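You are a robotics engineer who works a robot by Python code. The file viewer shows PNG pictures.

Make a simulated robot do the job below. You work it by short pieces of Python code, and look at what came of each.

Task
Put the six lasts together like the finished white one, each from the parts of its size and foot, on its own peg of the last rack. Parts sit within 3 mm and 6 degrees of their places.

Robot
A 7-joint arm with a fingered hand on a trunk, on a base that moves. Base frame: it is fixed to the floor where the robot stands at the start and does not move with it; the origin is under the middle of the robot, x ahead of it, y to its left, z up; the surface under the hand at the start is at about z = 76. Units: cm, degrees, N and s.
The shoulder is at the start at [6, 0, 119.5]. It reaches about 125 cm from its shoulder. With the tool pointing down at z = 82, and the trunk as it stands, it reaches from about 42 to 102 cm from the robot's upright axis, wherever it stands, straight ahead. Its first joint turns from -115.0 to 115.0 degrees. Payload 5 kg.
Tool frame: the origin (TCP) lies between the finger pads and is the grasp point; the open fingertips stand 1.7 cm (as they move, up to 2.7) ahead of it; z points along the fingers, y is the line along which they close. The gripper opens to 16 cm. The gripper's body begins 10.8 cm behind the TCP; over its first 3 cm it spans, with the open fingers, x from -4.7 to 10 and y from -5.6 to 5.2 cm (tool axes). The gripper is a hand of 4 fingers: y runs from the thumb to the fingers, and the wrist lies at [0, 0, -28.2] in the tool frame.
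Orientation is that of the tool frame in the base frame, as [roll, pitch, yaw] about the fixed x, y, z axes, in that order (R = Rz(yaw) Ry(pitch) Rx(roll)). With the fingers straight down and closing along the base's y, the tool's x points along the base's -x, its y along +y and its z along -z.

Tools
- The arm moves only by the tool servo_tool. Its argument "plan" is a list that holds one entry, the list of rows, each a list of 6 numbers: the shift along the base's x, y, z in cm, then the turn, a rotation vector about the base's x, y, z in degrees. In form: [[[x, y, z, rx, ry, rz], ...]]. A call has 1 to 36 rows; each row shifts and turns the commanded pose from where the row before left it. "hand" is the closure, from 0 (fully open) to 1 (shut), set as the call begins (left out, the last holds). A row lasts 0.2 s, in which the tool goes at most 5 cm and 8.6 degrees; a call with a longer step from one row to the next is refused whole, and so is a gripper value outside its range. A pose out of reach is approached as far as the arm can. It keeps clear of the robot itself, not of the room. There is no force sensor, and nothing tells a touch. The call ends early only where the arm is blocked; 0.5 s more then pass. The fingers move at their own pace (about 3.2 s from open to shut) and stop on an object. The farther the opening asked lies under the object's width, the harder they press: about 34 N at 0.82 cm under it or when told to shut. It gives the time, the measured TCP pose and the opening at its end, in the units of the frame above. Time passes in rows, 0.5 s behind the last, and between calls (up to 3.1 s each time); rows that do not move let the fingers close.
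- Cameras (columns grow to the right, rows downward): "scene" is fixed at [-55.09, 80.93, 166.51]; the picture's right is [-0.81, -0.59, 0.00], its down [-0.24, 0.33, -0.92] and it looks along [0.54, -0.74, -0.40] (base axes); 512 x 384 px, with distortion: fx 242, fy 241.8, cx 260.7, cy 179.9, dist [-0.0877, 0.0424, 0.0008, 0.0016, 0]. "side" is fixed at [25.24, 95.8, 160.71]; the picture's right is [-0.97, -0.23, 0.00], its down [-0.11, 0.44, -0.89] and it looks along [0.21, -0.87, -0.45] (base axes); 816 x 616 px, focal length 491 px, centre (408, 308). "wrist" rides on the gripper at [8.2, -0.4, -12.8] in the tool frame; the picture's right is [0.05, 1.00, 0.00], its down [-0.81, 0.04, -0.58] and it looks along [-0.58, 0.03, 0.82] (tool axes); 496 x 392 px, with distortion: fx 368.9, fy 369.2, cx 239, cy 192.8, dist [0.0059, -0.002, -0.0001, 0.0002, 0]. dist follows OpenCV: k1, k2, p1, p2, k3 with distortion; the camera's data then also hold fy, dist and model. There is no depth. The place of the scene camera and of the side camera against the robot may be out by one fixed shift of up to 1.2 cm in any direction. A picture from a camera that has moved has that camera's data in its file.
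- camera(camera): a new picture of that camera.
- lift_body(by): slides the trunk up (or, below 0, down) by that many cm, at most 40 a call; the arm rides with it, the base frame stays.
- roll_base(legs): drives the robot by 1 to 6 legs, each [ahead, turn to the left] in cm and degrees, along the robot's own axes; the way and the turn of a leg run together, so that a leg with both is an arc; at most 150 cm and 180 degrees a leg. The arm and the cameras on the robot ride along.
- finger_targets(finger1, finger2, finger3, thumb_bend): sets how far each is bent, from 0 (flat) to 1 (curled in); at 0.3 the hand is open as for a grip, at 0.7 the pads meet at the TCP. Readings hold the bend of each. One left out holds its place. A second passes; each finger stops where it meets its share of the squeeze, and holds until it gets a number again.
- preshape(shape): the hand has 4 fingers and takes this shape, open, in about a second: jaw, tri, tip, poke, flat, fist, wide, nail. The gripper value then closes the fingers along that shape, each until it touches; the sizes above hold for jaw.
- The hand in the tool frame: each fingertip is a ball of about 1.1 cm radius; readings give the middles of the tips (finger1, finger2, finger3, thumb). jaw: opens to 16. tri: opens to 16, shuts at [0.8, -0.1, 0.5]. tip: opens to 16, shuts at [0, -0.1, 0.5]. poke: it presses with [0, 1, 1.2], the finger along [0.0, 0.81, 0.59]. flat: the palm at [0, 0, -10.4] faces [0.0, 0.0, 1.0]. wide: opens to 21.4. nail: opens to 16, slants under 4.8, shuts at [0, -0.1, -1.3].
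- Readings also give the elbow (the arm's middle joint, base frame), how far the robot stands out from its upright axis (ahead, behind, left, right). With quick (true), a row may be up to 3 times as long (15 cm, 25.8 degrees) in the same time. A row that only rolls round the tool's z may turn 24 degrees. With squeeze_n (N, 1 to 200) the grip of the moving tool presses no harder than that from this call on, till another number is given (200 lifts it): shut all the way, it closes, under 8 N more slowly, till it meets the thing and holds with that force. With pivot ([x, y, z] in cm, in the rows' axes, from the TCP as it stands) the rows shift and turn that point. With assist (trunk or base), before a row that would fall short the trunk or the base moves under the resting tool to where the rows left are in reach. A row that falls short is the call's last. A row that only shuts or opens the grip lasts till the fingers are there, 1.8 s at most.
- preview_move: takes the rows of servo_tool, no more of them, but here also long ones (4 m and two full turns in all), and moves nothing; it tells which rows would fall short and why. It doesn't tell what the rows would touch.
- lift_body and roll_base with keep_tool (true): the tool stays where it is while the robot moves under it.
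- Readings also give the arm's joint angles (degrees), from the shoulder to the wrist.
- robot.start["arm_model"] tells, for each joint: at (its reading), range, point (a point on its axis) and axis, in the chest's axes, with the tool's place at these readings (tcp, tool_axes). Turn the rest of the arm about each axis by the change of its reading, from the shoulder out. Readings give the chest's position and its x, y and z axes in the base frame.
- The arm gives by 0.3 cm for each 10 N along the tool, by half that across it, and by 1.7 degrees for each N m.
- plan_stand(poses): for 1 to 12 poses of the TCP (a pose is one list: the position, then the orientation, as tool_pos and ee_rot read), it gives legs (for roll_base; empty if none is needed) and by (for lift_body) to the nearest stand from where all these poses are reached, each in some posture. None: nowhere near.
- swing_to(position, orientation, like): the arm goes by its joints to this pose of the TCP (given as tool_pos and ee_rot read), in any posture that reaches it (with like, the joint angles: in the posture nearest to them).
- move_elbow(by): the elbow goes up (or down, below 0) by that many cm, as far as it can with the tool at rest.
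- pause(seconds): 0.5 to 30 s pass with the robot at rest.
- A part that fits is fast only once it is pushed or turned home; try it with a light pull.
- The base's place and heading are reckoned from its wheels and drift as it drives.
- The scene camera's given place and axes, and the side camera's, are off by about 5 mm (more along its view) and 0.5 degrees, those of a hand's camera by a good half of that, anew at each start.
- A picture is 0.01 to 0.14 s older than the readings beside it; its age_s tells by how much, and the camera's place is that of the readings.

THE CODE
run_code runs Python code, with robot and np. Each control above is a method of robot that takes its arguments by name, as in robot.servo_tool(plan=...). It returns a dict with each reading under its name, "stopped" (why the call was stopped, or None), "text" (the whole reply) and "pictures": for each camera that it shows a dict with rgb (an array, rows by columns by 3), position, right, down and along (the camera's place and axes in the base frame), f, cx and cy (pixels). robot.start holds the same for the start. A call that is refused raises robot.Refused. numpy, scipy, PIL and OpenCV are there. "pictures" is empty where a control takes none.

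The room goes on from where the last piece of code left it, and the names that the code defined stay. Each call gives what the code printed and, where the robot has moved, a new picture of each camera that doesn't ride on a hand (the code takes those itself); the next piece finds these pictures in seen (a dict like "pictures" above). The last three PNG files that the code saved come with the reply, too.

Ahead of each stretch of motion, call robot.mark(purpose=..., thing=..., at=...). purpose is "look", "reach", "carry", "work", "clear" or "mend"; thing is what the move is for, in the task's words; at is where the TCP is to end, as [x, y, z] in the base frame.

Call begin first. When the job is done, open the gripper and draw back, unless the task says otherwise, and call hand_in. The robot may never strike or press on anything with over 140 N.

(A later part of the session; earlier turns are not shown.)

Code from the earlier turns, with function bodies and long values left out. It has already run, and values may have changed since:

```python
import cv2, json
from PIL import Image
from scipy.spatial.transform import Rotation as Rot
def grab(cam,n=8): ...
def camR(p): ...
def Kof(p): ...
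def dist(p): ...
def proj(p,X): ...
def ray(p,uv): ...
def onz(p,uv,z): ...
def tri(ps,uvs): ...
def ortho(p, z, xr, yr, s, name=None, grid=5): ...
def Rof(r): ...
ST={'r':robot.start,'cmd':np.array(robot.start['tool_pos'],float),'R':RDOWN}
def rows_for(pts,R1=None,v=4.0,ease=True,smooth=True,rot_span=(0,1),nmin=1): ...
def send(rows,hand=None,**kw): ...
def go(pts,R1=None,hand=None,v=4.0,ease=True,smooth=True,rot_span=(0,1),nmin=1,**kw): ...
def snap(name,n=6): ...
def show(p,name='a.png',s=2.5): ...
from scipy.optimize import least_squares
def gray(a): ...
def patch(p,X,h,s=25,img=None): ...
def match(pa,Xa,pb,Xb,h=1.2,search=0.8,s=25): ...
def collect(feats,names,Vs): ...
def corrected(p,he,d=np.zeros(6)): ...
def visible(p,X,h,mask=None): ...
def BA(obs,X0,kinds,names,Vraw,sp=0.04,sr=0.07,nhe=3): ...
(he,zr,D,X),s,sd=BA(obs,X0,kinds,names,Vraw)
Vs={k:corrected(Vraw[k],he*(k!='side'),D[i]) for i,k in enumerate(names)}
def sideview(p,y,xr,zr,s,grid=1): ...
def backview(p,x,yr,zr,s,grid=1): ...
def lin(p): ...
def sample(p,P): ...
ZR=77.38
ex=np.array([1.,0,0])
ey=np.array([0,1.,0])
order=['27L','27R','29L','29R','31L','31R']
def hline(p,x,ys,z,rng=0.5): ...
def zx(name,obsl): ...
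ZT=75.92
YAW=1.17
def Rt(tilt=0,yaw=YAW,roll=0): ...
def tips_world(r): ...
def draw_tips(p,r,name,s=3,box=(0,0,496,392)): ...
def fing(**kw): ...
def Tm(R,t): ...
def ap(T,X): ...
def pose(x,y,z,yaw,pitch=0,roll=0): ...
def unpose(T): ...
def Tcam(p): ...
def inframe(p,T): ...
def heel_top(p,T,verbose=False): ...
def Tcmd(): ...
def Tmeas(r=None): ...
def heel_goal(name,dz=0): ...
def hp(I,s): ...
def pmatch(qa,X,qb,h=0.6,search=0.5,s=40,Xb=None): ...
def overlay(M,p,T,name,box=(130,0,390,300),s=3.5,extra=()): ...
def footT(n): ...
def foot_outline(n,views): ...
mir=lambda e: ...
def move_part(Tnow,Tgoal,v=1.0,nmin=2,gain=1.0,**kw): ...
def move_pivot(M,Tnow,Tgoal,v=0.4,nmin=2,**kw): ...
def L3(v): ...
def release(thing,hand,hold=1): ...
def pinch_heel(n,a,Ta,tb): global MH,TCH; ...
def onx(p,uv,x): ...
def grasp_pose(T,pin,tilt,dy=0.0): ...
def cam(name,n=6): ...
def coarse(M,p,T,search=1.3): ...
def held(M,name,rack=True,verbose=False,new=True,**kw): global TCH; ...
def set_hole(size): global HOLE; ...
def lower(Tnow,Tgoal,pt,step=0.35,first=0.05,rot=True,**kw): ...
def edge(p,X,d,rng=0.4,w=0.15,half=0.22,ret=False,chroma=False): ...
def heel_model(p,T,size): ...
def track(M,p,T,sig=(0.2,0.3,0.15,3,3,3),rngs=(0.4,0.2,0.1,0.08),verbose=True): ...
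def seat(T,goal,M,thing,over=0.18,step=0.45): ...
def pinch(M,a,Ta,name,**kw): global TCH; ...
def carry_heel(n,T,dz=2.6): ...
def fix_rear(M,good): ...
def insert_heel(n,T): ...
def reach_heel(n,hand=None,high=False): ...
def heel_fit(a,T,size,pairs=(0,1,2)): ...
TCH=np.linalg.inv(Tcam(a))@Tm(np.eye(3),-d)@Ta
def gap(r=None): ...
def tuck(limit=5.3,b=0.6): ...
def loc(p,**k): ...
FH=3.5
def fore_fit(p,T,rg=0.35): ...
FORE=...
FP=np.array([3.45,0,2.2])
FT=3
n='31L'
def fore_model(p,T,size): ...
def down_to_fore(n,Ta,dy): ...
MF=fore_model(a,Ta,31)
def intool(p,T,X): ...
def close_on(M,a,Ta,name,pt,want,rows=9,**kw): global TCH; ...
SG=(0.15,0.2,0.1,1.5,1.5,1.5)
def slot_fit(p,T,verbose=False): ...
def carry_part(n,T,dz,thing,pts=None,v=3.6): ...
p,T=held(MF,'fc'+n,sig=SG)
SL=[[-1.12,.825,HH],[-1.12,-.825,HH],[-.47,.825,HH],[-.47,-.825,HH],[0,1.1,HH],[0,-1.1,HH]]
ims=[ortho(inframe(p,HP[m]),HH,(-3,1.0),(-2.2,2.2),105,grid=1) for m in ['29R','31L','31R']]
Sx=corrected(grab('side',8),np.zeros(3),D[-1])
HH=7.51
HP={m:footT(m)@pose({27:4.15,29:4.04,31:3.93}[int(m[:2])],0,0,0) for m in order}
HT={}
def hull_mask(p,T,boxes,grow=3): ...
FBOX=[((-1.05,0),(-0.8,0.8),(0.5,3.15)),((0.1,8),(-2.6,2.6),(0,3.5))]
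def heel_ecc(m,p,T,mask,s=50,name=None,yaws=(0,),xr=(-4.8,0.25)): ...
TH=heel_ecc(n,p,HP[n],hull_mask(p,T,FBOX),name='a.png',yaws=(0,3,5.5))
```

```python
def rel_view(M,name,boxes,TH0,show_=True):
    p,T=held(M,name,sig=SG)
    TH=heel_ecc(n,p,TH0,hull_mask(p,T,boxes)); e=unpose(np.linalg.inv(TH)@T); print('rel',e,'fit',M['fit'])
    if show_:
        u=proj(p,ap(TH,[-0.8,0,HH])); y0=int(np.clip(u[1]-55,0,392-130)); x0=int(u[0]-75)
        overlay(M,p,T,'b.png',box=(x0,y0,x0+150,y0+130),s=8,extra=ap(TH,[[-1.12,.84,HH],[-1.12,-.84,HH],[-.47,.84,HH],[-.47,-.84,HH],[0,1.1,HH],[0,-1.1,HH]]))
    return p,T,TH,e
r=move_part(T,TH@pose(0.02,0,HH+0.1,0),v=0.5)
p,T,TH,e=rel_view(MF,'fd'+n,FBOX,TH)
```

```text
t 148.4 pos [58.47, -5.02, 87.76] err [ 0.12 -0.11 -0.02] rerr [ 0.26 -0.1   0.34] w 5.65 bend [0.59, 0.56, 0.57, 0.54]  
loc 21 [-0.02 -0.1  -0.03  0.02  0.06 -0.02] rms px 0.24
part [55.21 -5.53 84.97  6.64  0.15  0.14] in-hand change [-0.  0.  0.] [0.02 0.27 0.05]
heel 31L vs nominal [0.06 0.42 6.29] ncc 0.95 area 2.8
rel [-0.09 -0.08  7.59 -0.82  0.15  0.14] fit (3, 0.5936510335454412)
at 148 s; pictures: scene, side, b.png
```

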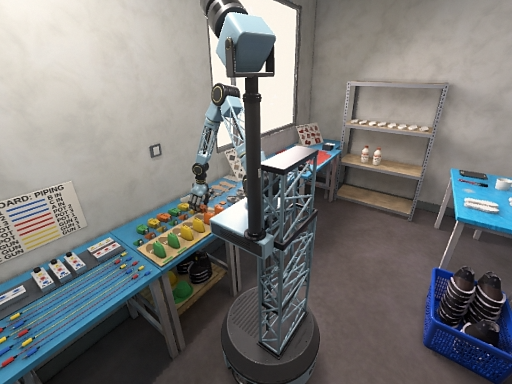

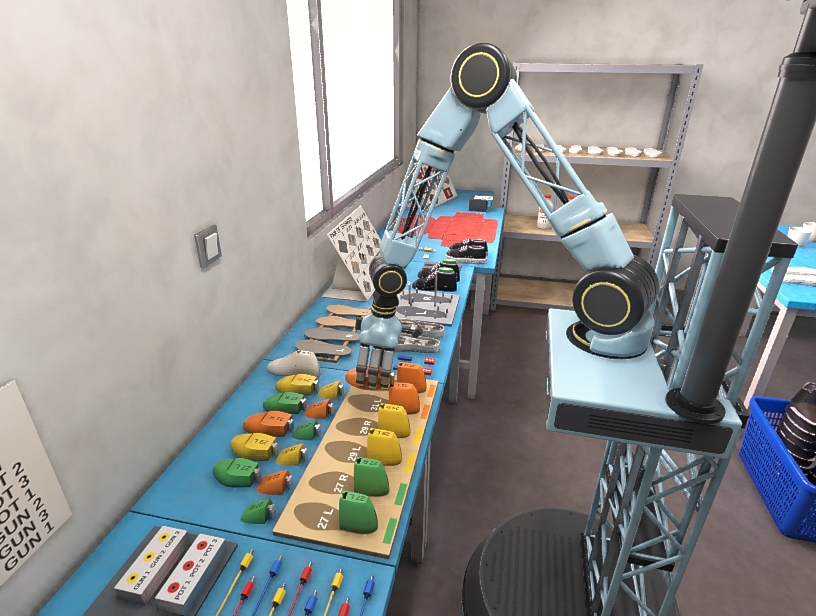

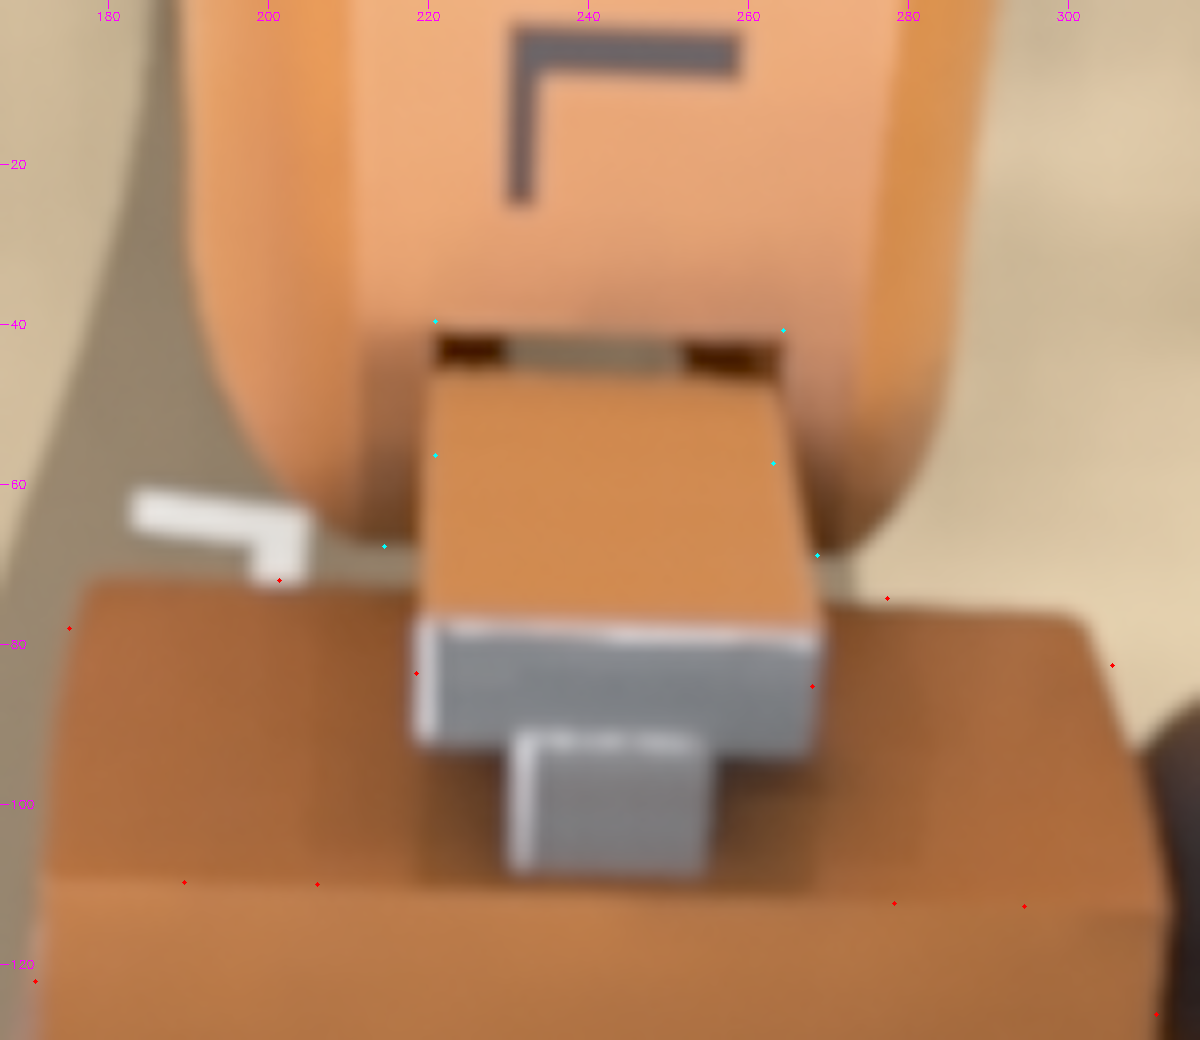

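```python
r=lower(T,TH@pose(-0.01,-0.03,HH-1.1,-0.4),FP,step=0.3)
p,T,TH,e=rel_view(MF,'fe'+n,FBOX,TH); print(r['fingertips'])
```

```text
shift [ 0.06  0.09 -1.17] turn [-0.12 -0.17  0.42]
t 149.7 pos [58.6, -4.9, 86.63] err [ 0.18 -0.08  0.02] rerr [-0.1  -0.09  0.46] w 5.65 bend [0.59, 0.56, 0.57, 0.54]  
loc 20 [ 0.01 -0.07  0.03 -0.15 -0.01  0.1 ] rms px 0.18
part [55.25 -5.52 83.88  7.24 -0.12 -0.44] in-hand change [ 0.02  0.   -0.02] [ 0.03 -0.08 -0.09]
heel 31L vs nominal [-0.01  0.4   5.79] ncc 0.98 area 2.9
rel [ 0.02 -0.07  6.5   0.28 -0.12 -0.44] fit (3, 0.45166900025990553)
[[3.0, 3.32, 0.6], [0.04, 3.89, 0.61], [-3.04, 3.62, 0.62], [-0.01, -4.29, 0.35]]
at 150 s; pictures: scene, side, b.png
```

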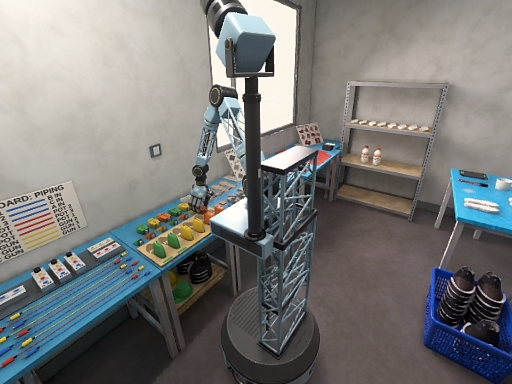

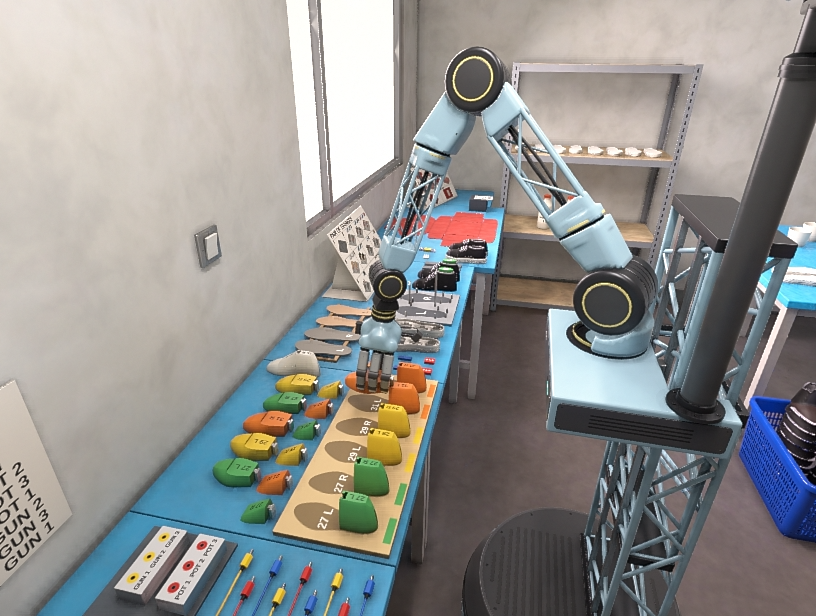

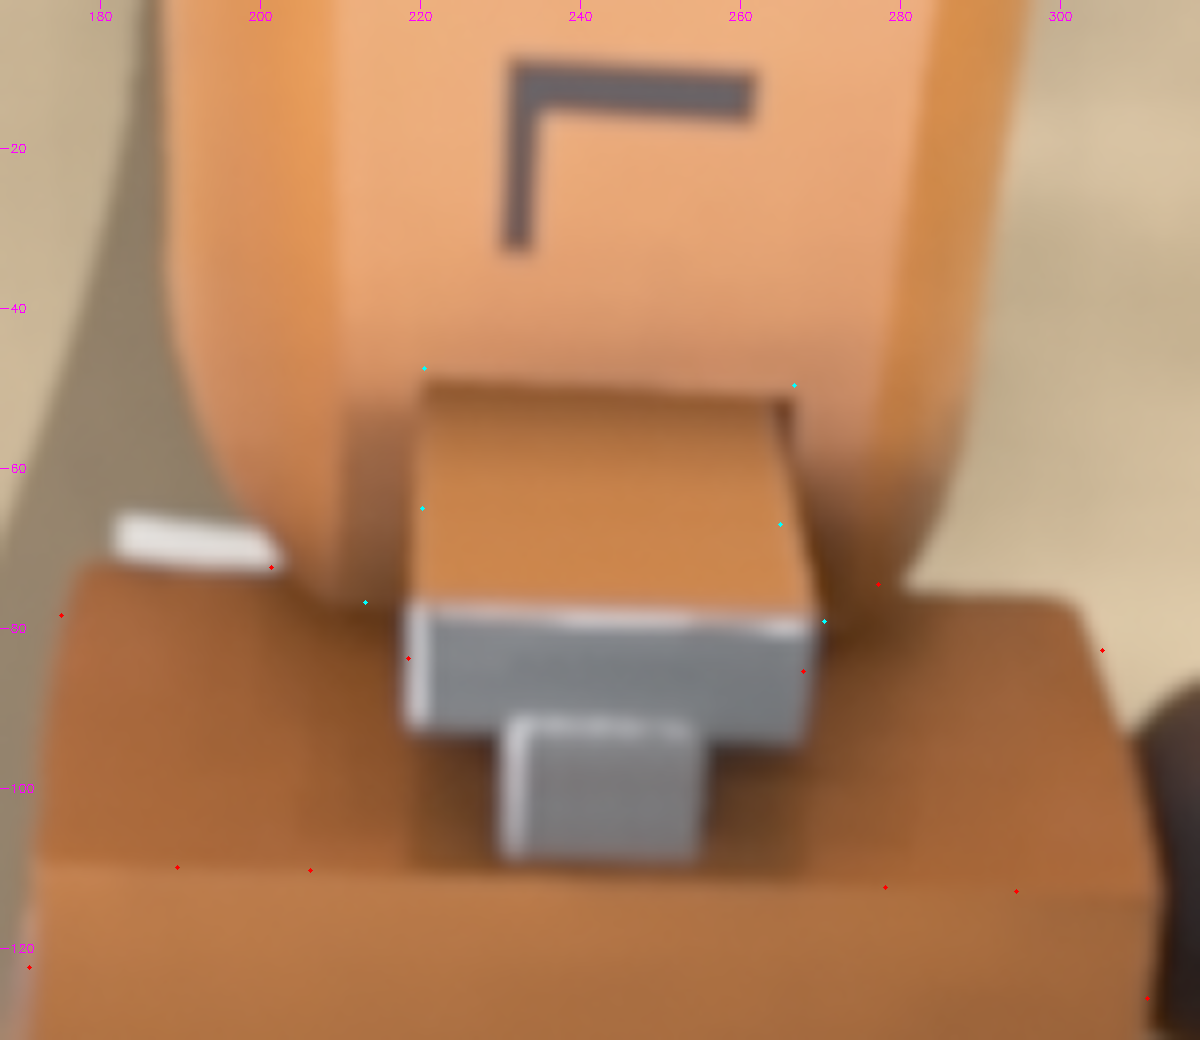

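```python
def through(Tnow,goals,steps):
    rows=[]; Tc=Tcmd(); K=np.linalg.inv(Tnow)@Tc
    for Tg,k in zip(goals,steps):
        G=Tg@K; d=G[:3,3]-Tc[:3,3]; rv=(Rot.from_matrix(G[:3,:3])*Rot.from_matrix(Tc[:3,:3]).inv()).as_rotvec(degrees=True)
        rows+=[list(np.r_[d,rv]/k)]*k; Tc=G
    return send(rows)
robot.mark(purpose='work',thing='forepart 31 L',at=[58.6,-5.7,80.2])
r=through(T,[TH@pose(0.02,-0.02,5.0,0),HP[n]@pose(0.02,-0.03,2.2,0)],[3,6])
p,T=held(MF,'ff'+n,sig=SG,verbose=True)
TH=heel_ecc(n,p,HP[n],np.zeros((392,496),np.uint8)); print('rel',unpose(np.linalg.inv(TH)@T)); print(r['fingertips'])
overlay(MF,p,T,'a.png',box=(0,0,496,392),s=2.5);
```

```text
t 151.9 pos [58.69, -5.53, 82.4] err [0.2  0.02 0.1 ] rerr [ 0.15 -0.    0.11] w 5.67 bend [0.59, 0.56, 0.57, 0.54]  
loc 10 [ 0.02 -0.11  0.04  0.03 -0.01  0.05] rms px 0.19
track delta [-0.01 -0.06  0.01 -1.48  0.18 -1.41] sd [0.03 0.02 0.03 0.69 0.31 0.6 ] npatch 3 res [  6.2  -2.4  -0.1  -2.4 -11.8  -0.   -2.5  -8.1   6.   -8.6  -0.9  -3.5  -5.8  -0.1   1.1   0.3   6.   -3.4  -7.6   5.4]
part [55.62 -5.72 79.27 -2.58 -1.98 -1.48] in-hand change [ 0.21 -0.07 -0.2 ] [-3.52 -2.04 -1.64]
heel 31L vs nominal [0.02 0.07 1.49] ncc 0.94 area 6.3
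rel [ 0.35  0.04  1.89 -5.24 -1.98 -1.48]
[[3.0, 3.32, 0.6], [0.04, 3.89, 0.61], [-3.04, 3.62, 0.62], [-0.01, -4.29, 0.35]]
at 152 s; pictures: scene, side, a.png
```

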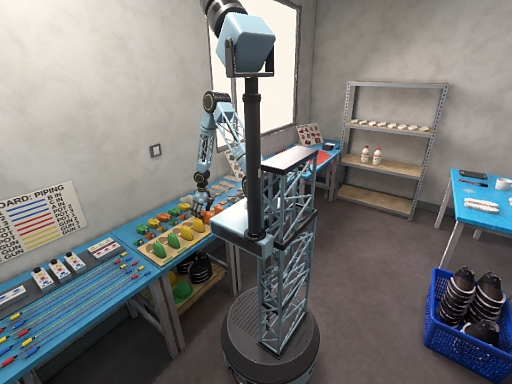

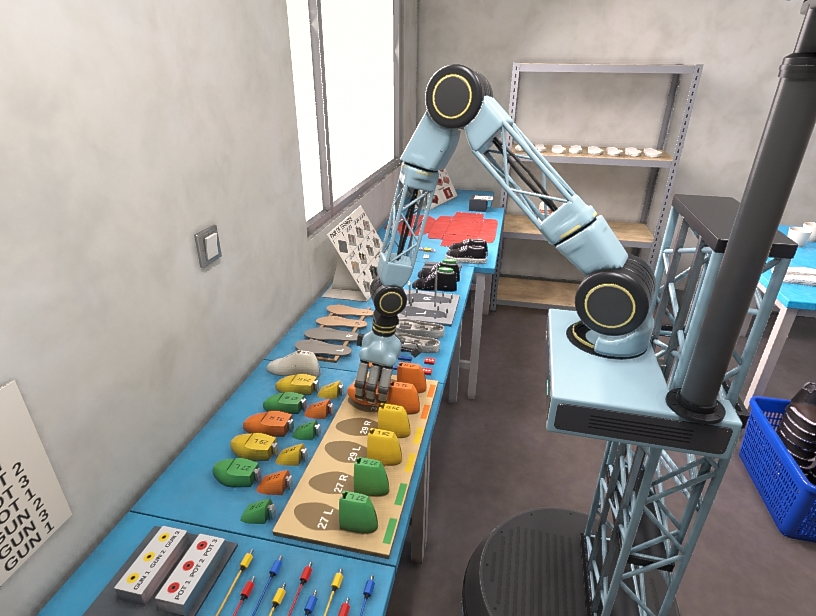

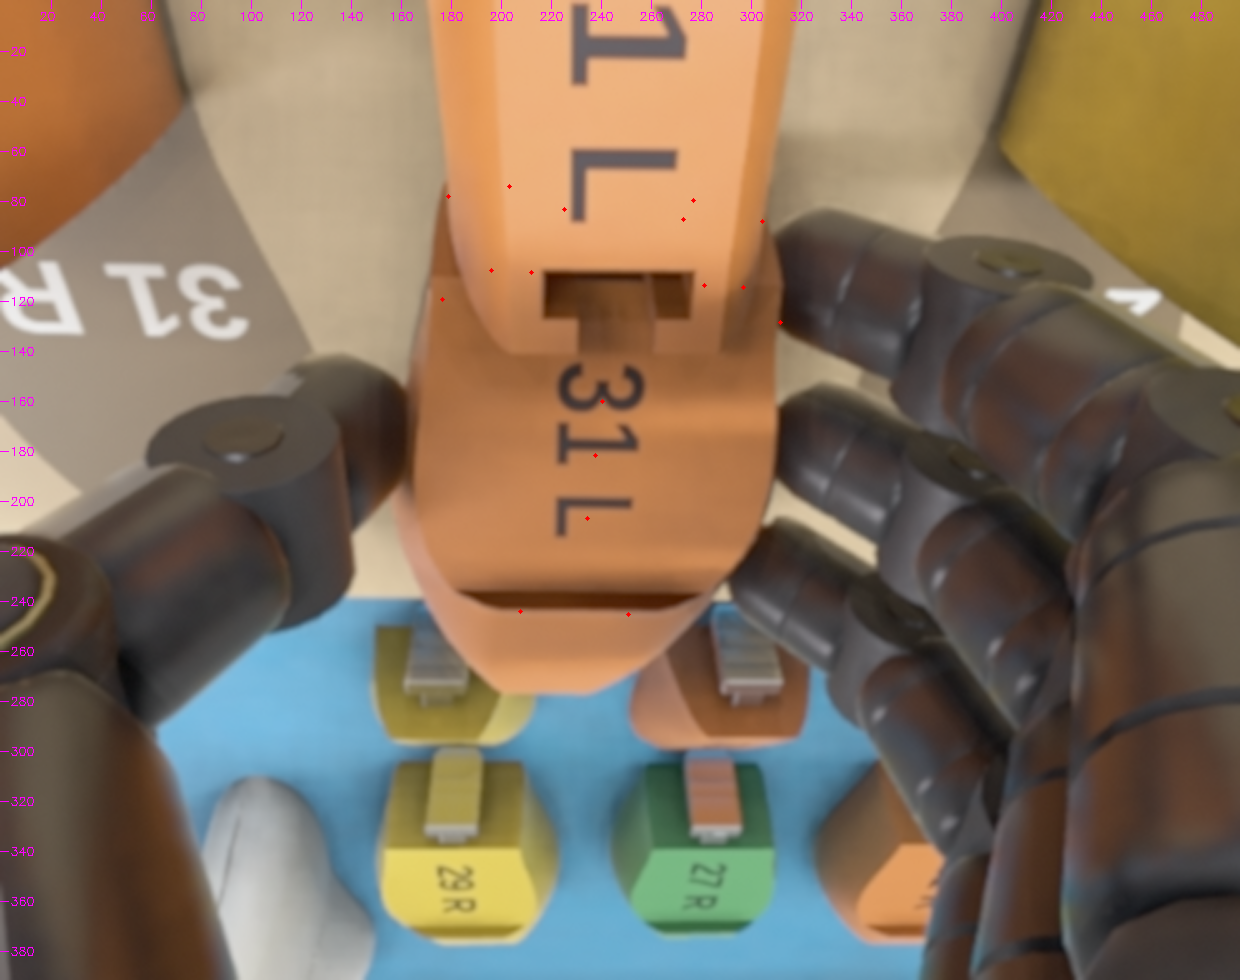

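```python
def heel_mask(p,TH):
    P=[[x,s_*w,z] for x in(-5,0) for s_ in(-1,1) for z,w in[(HH,1.25),(5.5,1.95),(3.5,2.35),(1,2.5)]]
    m=np.zeros((392,496),np.uint8); cv2.fillConvexPoly(m,cv2.convexHull(np.round(proj(p,ap(TH,P))).astype(np.int32)),1); return m
def unhidden(M,p,T,TH):
    e=unpose(np.linalg.inv(TH)@T); m=cv2.dilate(heel_mask(p,TH),np.ones((7,7),np.uint8)); M2=dict(M)
    def free(X):
        X=np.atleast_2d(X); uv=np.round(proj(p,ap(T,X))).astype(int); return all(x[2]+e[2]>HH+0.3 or not m[np.clip(v,0,391),np.clip(u,0,495)] for x,(u,v) in zip(X,uv))
    M2['edges']=[q for q in M['edges'] if free(q[0])]; M2['patches']=[q for q in M['patches'] if free([q[0]+[-q[1],0,0],q[0]])]
    return M2
def held_in(M,name,TH,new=True,sig=(0.08,0.08,0.08,1,1.5,1),verbose=False):
    global TCH
    p=loc(cam(name),verbose=False) if new else Vs[name]; Vs[name]=p
    T=Tcam(p)@TCH; M2=unhidden(M,p,T,TH); T=track(M2,p,T,sig=sig,rngs=(0.18,0.1,0.08),verbose=verbose)
    old=TCH; TCH=np.linalg.inv(Tcam(p))@T; d=np.linalg.inv(old)@TCH
    print('part',unpose(T),'in-hand change',ap(d,M['pivot'])-M['pivot'],unpose(d)[3:],'feat',len(M2['edges']),M2['fit'])
    return p,T,M2
def add_toe(M,size):
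    q=M['ref']; k=(size-29)/2
    for y in(-0.9,0.9): M['edges'].append((edge(q,[6.0+0.3*k,y,FH],ex,0.15,0.25,0.13),ex,0.25,0.13,False))
    for s_ in(-1,1):
        for x in(5.2,):
            d=np.array([0.3,s_,0])/1.04; M['edges'].append((edge(q,[x+0.3*k,s_*(2.5+0.17*k),FH],d,0.3,0.1,0.13),d,0.1,0.13,False))
add_toe(MF,31)
p=Vs['fe'+n]; TCH=np.linalg.inv(Tcam(p))@pose(55.25,-5.52,83.88,7.24,-0.12,-0.44)
p,T,M2=held_in(MF,'ff'+n,TH,new=False,verbose=True); print('rel',unpose(np.linalg.inv(TH)@T))
overlay(M2,p,T,'a.png',box=(100,0,400,300),s=3.5);
```

```text
track delta [-0.01 -0.01 -0.   -0.51  0.52  0.34] sd [0.03 0.01 0.03 0.52 0.25 0.21] npatch 3 res [-0.9  0.1 -0.6 -0.2  0.4  0.   1.4  3.   2.3  0.2 -1.5 -0.2 -1.5 -8.4]
part [55.29 -5.85 79.63  1.29  0.58 -0.35] in-hand change [-0.01 -0.01 -0.  ] [ 0.34  0.52 -0.51] feat 8 (3, 0.7271918986977255)
rel [ 0.02 -0.07  2.25 -1.38  0.58 -0.35]
at 152 s; pictures: a.png
```

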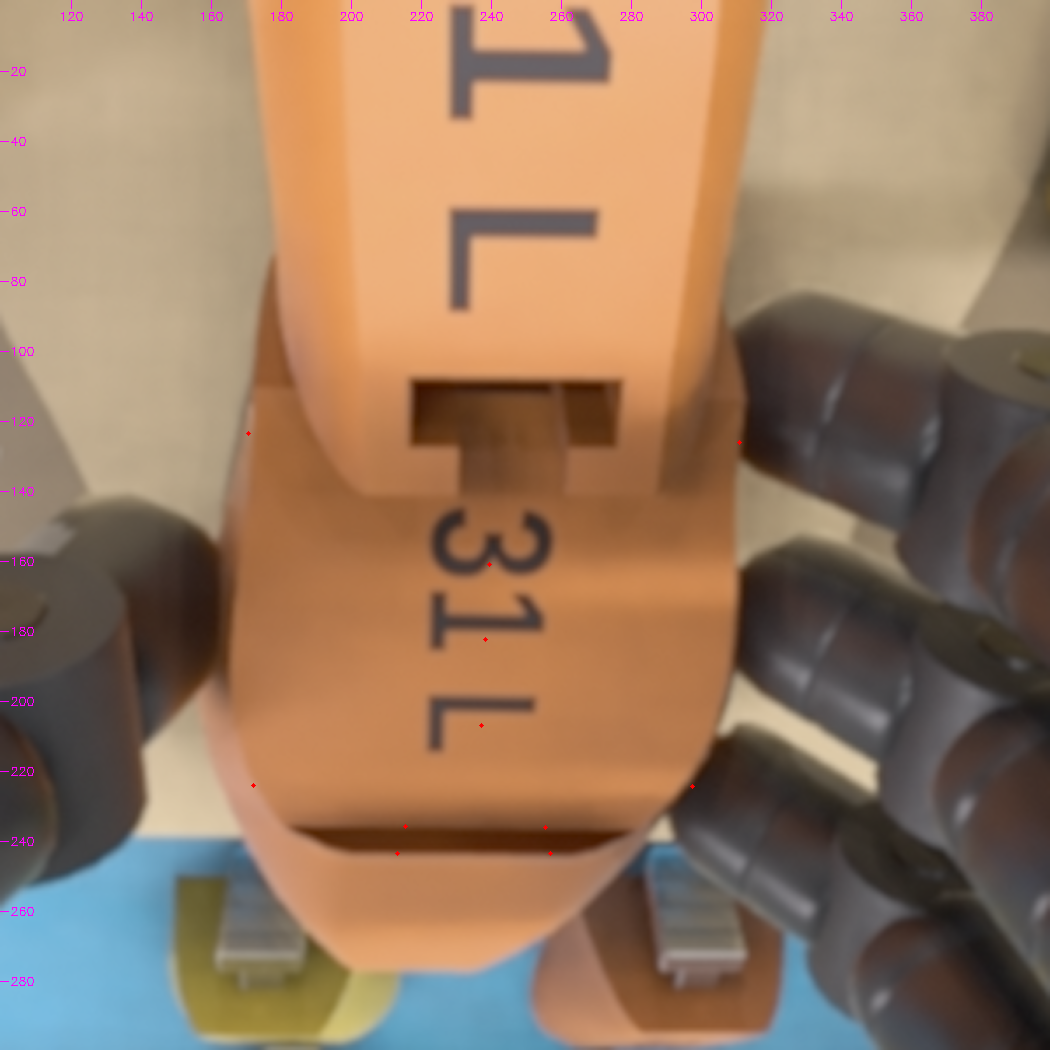

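```python
r=send([[0,-0.06,-0.6,0,0,0],[0,0,-0.7,0,0,0],[0,0,-0.6,0,0,0],[0,0,-0.4,0,0,0],[0,0,-0.25,0,0,0]])
p,T,M2=held_in(MF,'fg'+n,TH,verbose=True)
TH=heel_ecc(n,p,TH,np.zeros((392,496),np.uint8)); print('rel',unpose(np.linalg.inv(TH)@T)); print(r['fingertips'])
overlay(M2,p,T,'a.png',box=(0,0,496,392),s=2.5);
```

```text
t 153.0 pos [58.73, -5.66, 80.05] err [ 0.24 -0.05  0.3 ] rerr [-0.05 -0.21  0.19] w 5.67 bend [0.59, 0.56, 0.57, 0.54]  
track delta [ 0.16 -0.02 -0.2  -0.39 -3.15 -0.47] sd [0.1  0.02 0.09 0.54 1.67 0.33] npatch 0 res [ 0.6  1.5 -0.   0.  -0.4 -1.7 -2.6]
part [55.52 -5.96 76.99  0.76 -2.82 -0.72] in-hand change [ 0.16 -0.02 -0.2 ] [-0.46 -3.16 -0.38] feat 7 (0, 0.5686950687182045)
heel 31L vs nominal [-0.06 -0.02  0.15] ncc 0.92 area 7.5
rel [ 0.33 -0.09 -0.39 -0.56 -2.82 -0.72]
[[3.0, 3.32, 0.6], [0.04, 3.89, 0.61], [-3.04, 3.62, 0.62], [-0.02, -4.14, 0.36]]
at 153 s; pictures: scene, side, a.png
```

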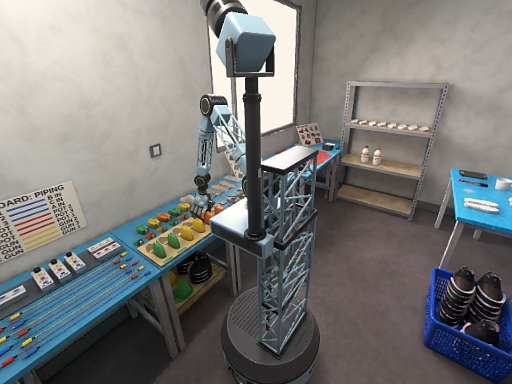

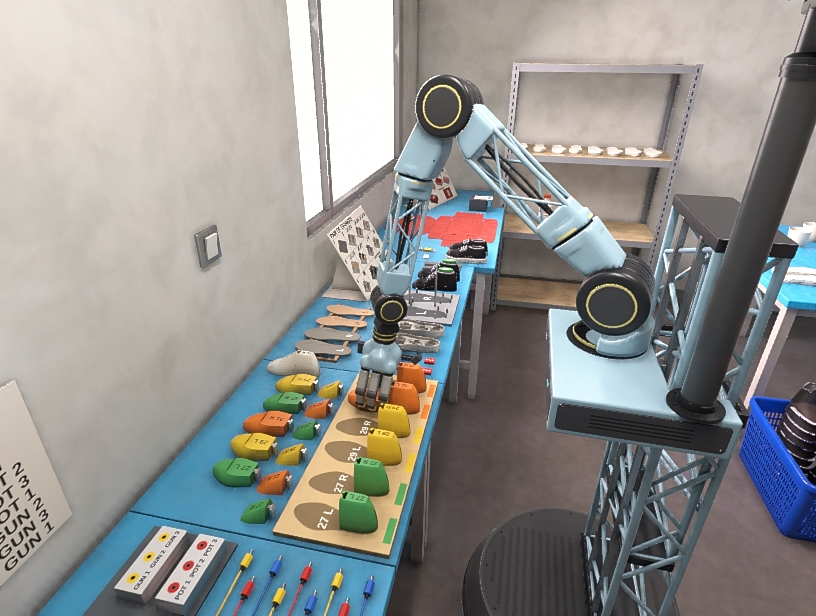

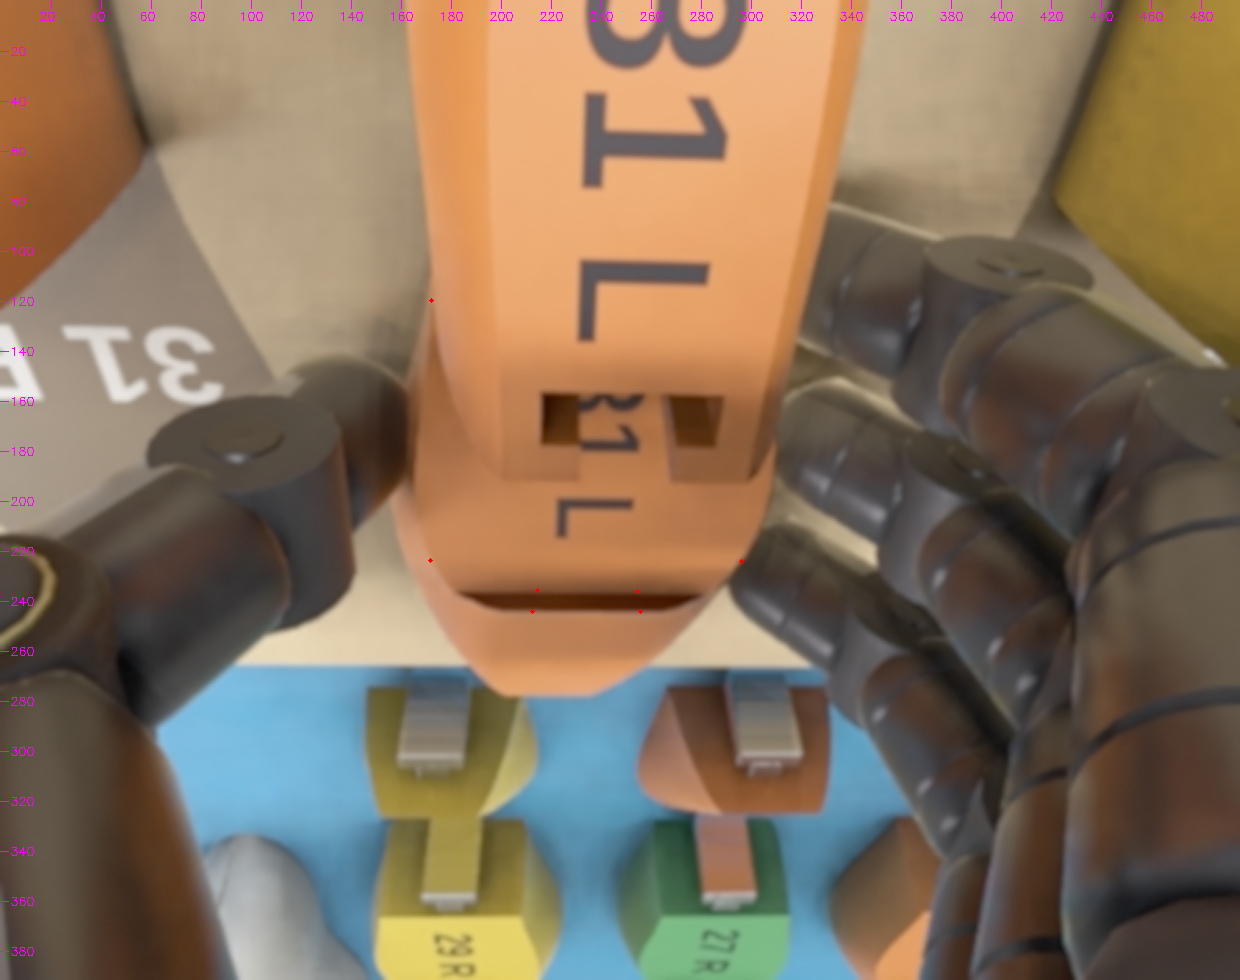

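```python
print(FBOX, SG, FP, FT, FORE, list(Vs.keys()))
p=cam('ctx0'); show(p,'a.png')
```

```text
[((-1.05, 0), (-0.8, 0.8), (0.5, 3.15)), ((0.1, 8), (-2.6, 2.6), (0, 3.5))] (0.15, 0.2, 0.1, 1.5, 1.5, 1.5) [3.45 0.   2.2 ] 3 {'31L': (77.78, 34.38), '27L': (78.18, 25.63), '29L': (78.24, 16.88), '31R': (78.3, 8.26), '27R': (78.68, -0.46), '29R': (78.77, -9.19)} ['p0', 'p1', 'p2', 'p3', 'p4', 'p5', 'side', 'p6', 'h0a', 'h0b', 'h0c', 'h0d', 'h0e', 'h0f', 'h0g', 'h0h', 'h0i', 'h0j', 'rel29L', 'a31L', 'b31L', 'c31L', 'a31L2', 'b31L2', 'b31L3', 'c31L2', 'a31L3', 'b31L4', 'b31L5', 'c31L3', 'd31L', 'e31L', 'rel31L', 'a27R', 'b27R', 'c27R', 'd27R', 'e27R', 'rel27R', 'a29R', 'b29R', 'b229R', 'c029R', 'c129R', 'c29R', 'd29R', 'e29R', 'rel29R', 'a27L', 'b27L', 'c27L', 'd27L', 'e27L', 'rel27L', 'a31R', 'b31R', 'b231R', 'b331R', 'c031R', 'c31R', 'd31R', 'e31R', 'rel31R', 'pre31L', 'fa31L', 'fb31L', 'fb231L', 'fb331L', 'fc31L', 'fd31L', 'fe31L', 'ff31L', 'fg31L']
at 153 s; pictures: a.png
```

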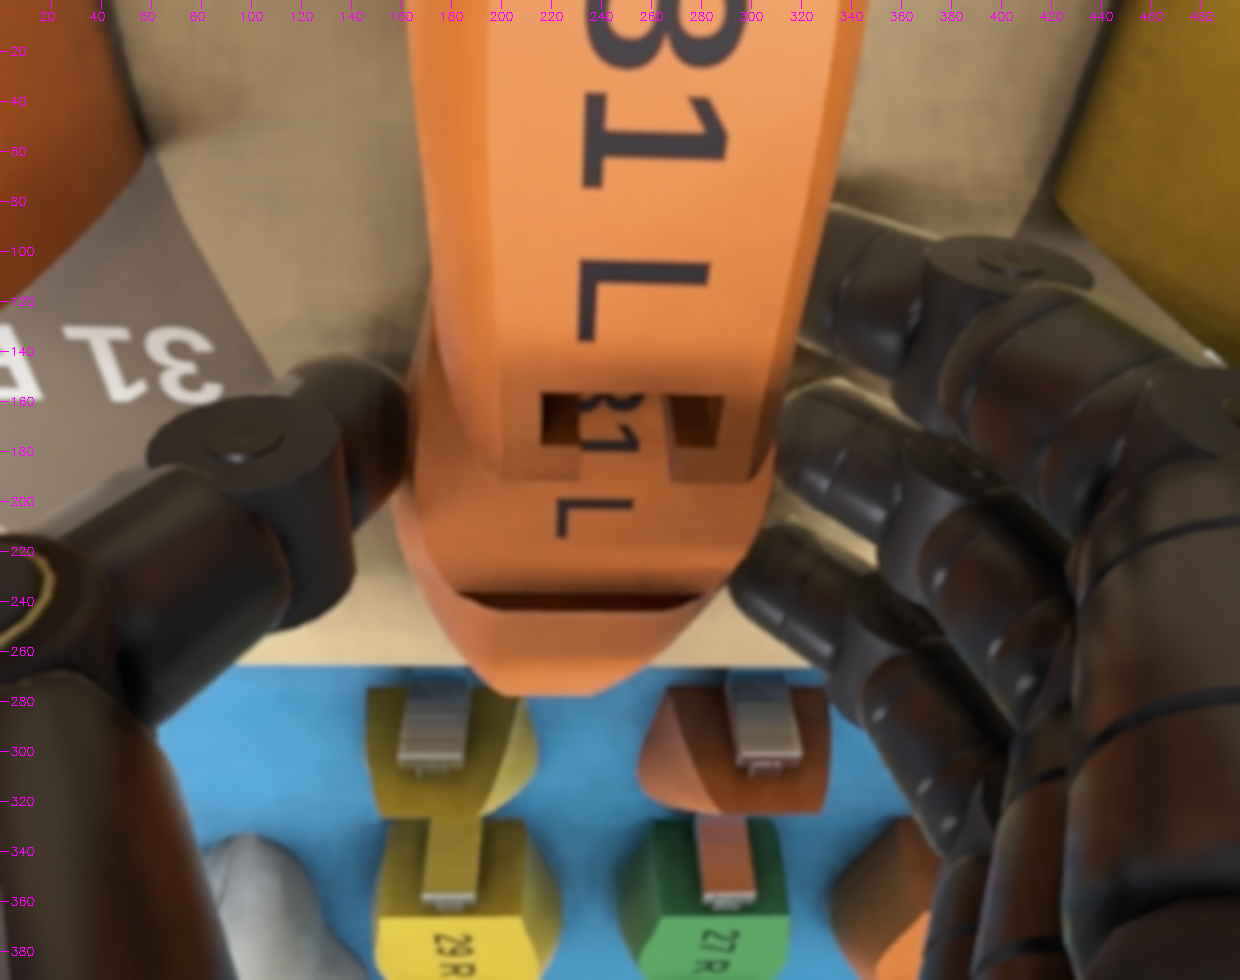

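```python
r=release('forepart 31 L',0.56); print(r['fingertips'])
p=cam('relF31L'); show(p,'a.png')
```

```text
t 154.5 pos [58.66, -5.64, 79.85] err [ 0.17 -0.03  0.1 ] rerr [-0.15 -0.11  0.18] w 7.16 bend [0.53, 0.52, 0.52, 0.52]  
[[2.93, 4.63, 0.59], [-0.04, 4.53, 0.61], [-3.01, 4.55, 0.56], [-0.03, -4.96, 0.37]]
at 155 s; pictures: scene, side, a.png
```

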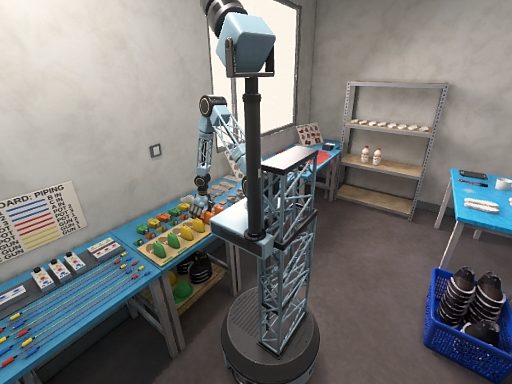

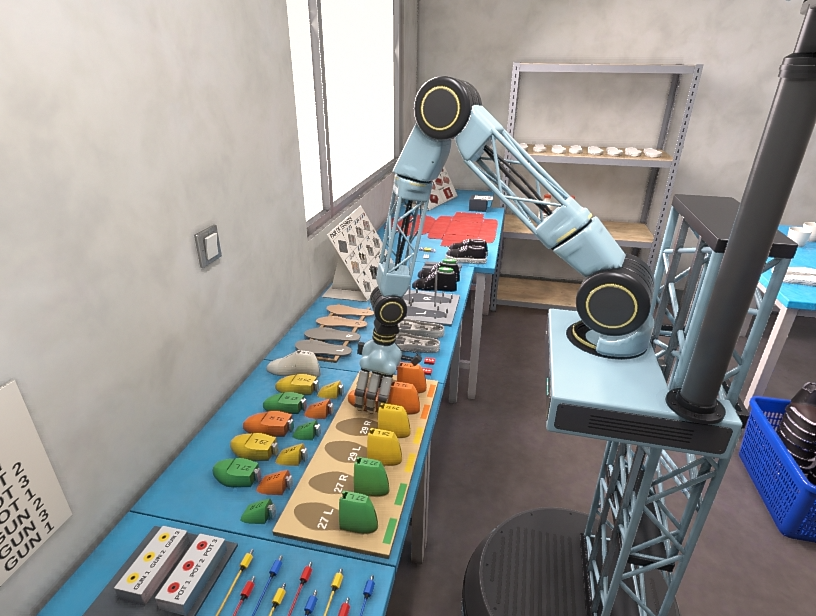

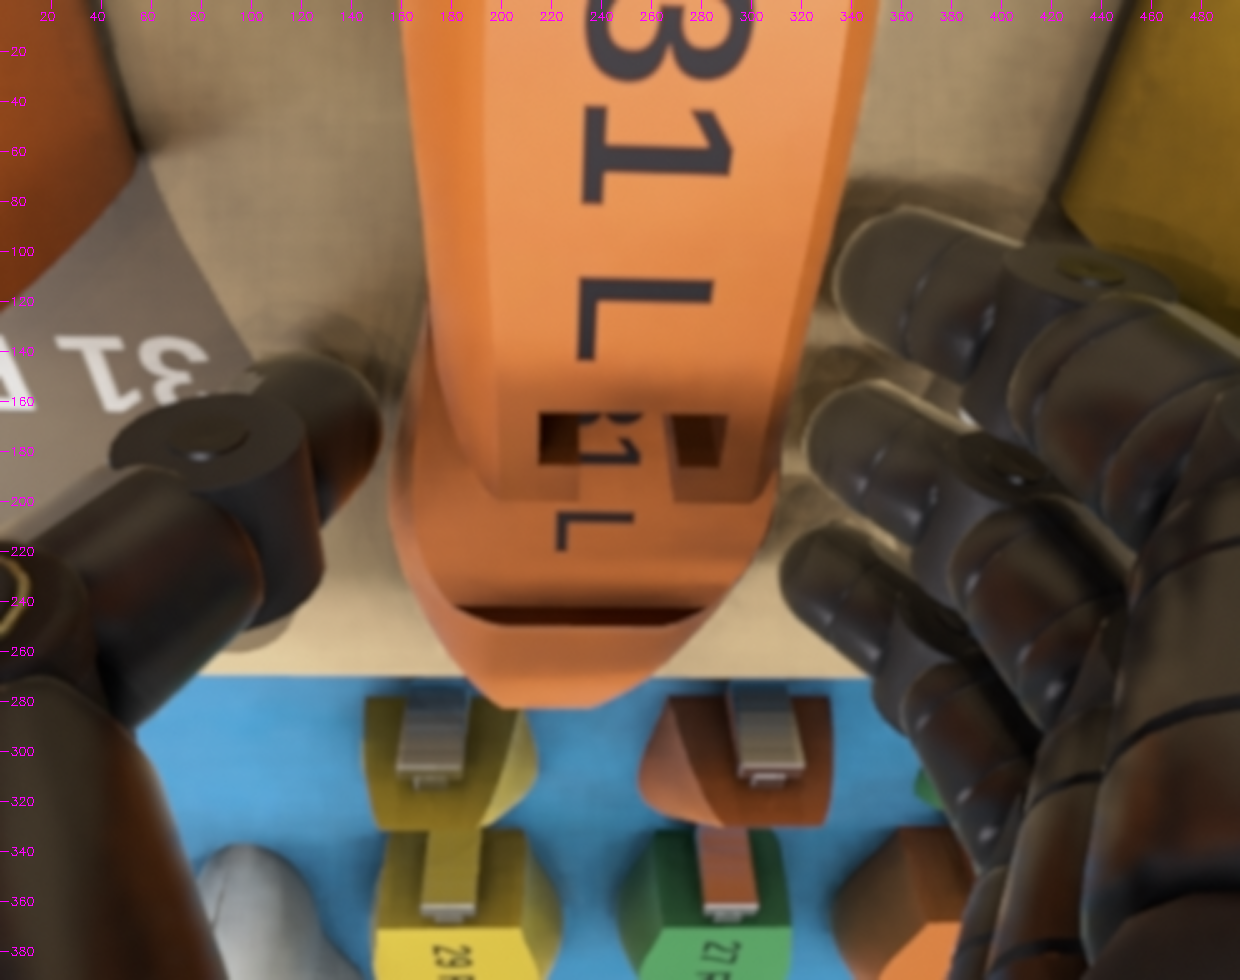

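```python
p=loc(Vs['relF31L'])
TH=heel_ecc('31L',p,HP['31L'],np.zeros((392,496),np.uint8))
M2=unhidden(MF,p,TH,TH)
T=track(M2,p,TH.copy(),sig=(0.1,0.1,0.3,1,2,1),rngs=(0.25,0.12,0.08)); print(unpose(np.linalg.inv(TH)@T))
overlay(MF,p,TH,'b.png',box=(140,130,340,300),s=6)
for k in ['p1','p2','p3','p4','pre31L','fa31L']: print(k,Vs[k]['position'])
```

```text
loc 11 [ 0.02  0.06 -0.01 -0.07  0.03 -0.03] rms px 1.01
heel 31L vs nominal [-0.02 -0.01  0.1 ] ncc 0.92 area 7.7
track delta [ 0.17 -0.08 -0.28 -0.2  -5.42 -0.11] sd [0.07 0.02 0.06 0.74 1.7  0.78] npatch 0 res [ 0.4  0.8 -0.  -0.4 -0.5 -0.7]
[ 0.4  -0.08 -0.59 -0.1  -5.42 -0.2 ]
p1 [ 44.99  -9.56 111.74]
p2 [ 42.87   7.57 106.63]
p3 [ 42.94  24.43 103.78]
p4 [ 62.17  28.31 101.86]
pre31L [72.36 33.74 94.02]
fa31L [72.28 33.84 90.91]
at 155 s; pictures: b.png
```

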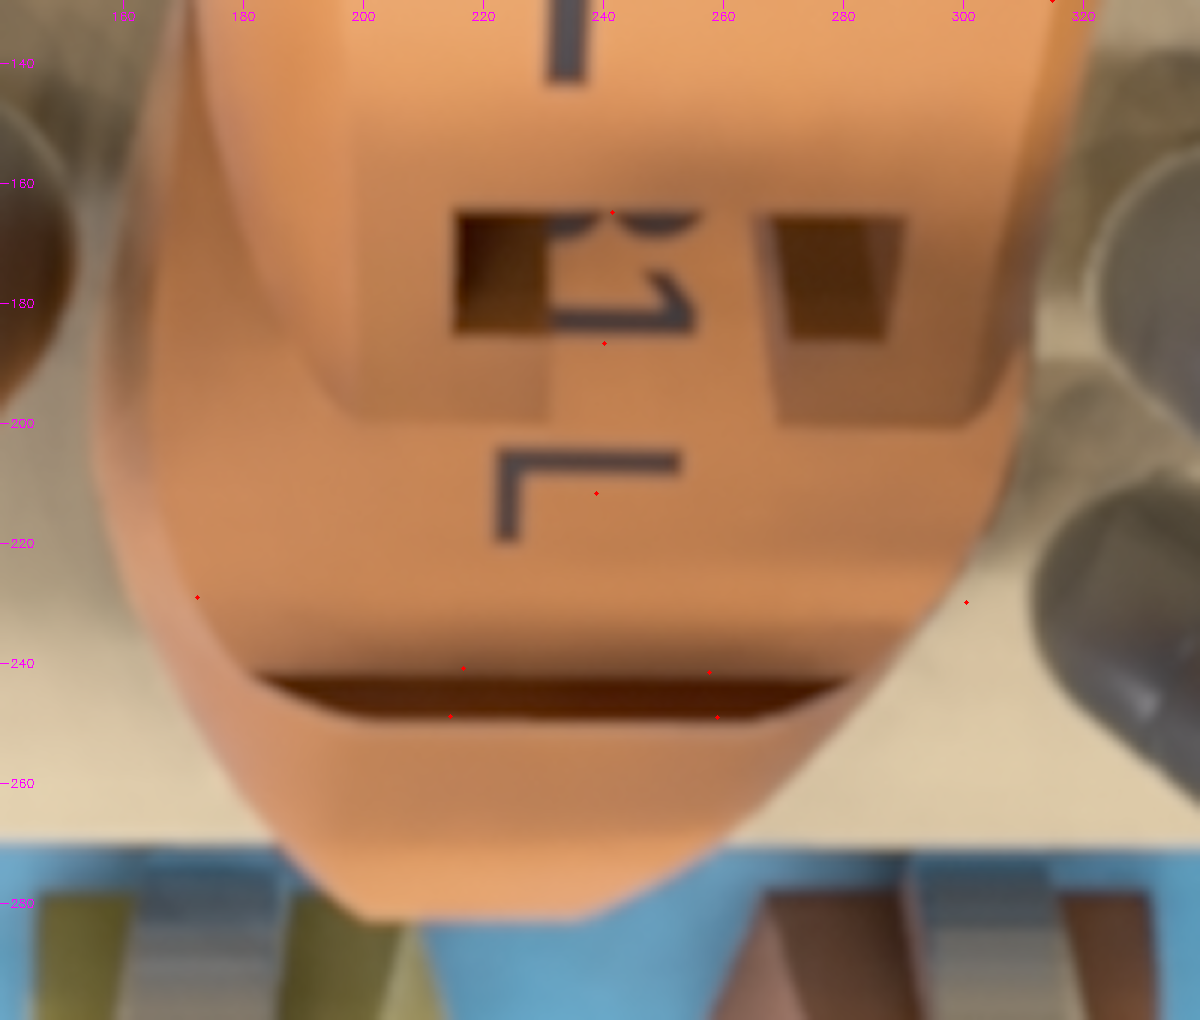

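```python
def down_to_fore(n,Ta,dy,hand=None):
    g,R=grasp_pose(Ta,FP,FT,dy); d=g-np.array(ST['r']['tool_pos']); d[2]=g[2]-ST['cmd'][2]; print(d)
    rv=(R*ST['R'].inv()).as_rotvec(degrees=True)
    r=send([[d[0],d[1],-0.4,*rv]]+[[0,0,(d[2]+0.4)*f,0,0,0] for f in (0.3,0.3,0.25,0.15)],hand=hand); print(r['fingertips'])
    a=cam('fa'+n); T,w=fore_fit(a,Ta); print(unpose(T),'in tool',ap(np.linalg.inv(Tmeas()),ap(T,FP)))
    return a,T
def to_fore(n,dy,hand=None):
    T0=pose(*FORE[n],ZT,YAW); g,R=grasp_pose(T0,FP,FT,dy); c=ST['cmd'].copy(); pre=g+[0,0,3.4]
    robot.mark(purpose='reach',thing='forepart '+n[:2]+' '+n[2],at=L3(g))
    u=(pre-c)*[1,1,0]; u/=np.linalg.norm(u)
    r=go([c+[0.2,0,4.2],np.r_[c[0]+3.5,c[1]+3*u[1],86.5],np.r_[(pre-4*u)[:2],85.5],pre+[0,0,1.0],pre],R,hand=hand,v=4.0,rot_span=(0.2,0.85))
    a=cam('pre'+n); Ta,w=fore_fit(a,T0); print(unpose(Ta),w,r['fingertips']); return a,Ta
n='27L'
a,Ta=to_fore(n,0.43)
show(a,'a.png')
```

```text
t 157.9 pos [81.72, 26.28, 82.24] err [0.13 0.15 0.12] rerr [ 0.1  -0.1  -0.06] w 7.12 bend [0.53, 0.52, 0.52, 0.52]  
[78.13 25.32 75.92  1.89  0.    0.  ] 1.5855211859062504 [[2.93, 4.63, 0.59], [-0.04, 4.53, 0.61], [-3.01, 4.55, 0.56], [0.0, -4.82, 0.44]]
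at 158 s; pictures: scene, side, a.png
```

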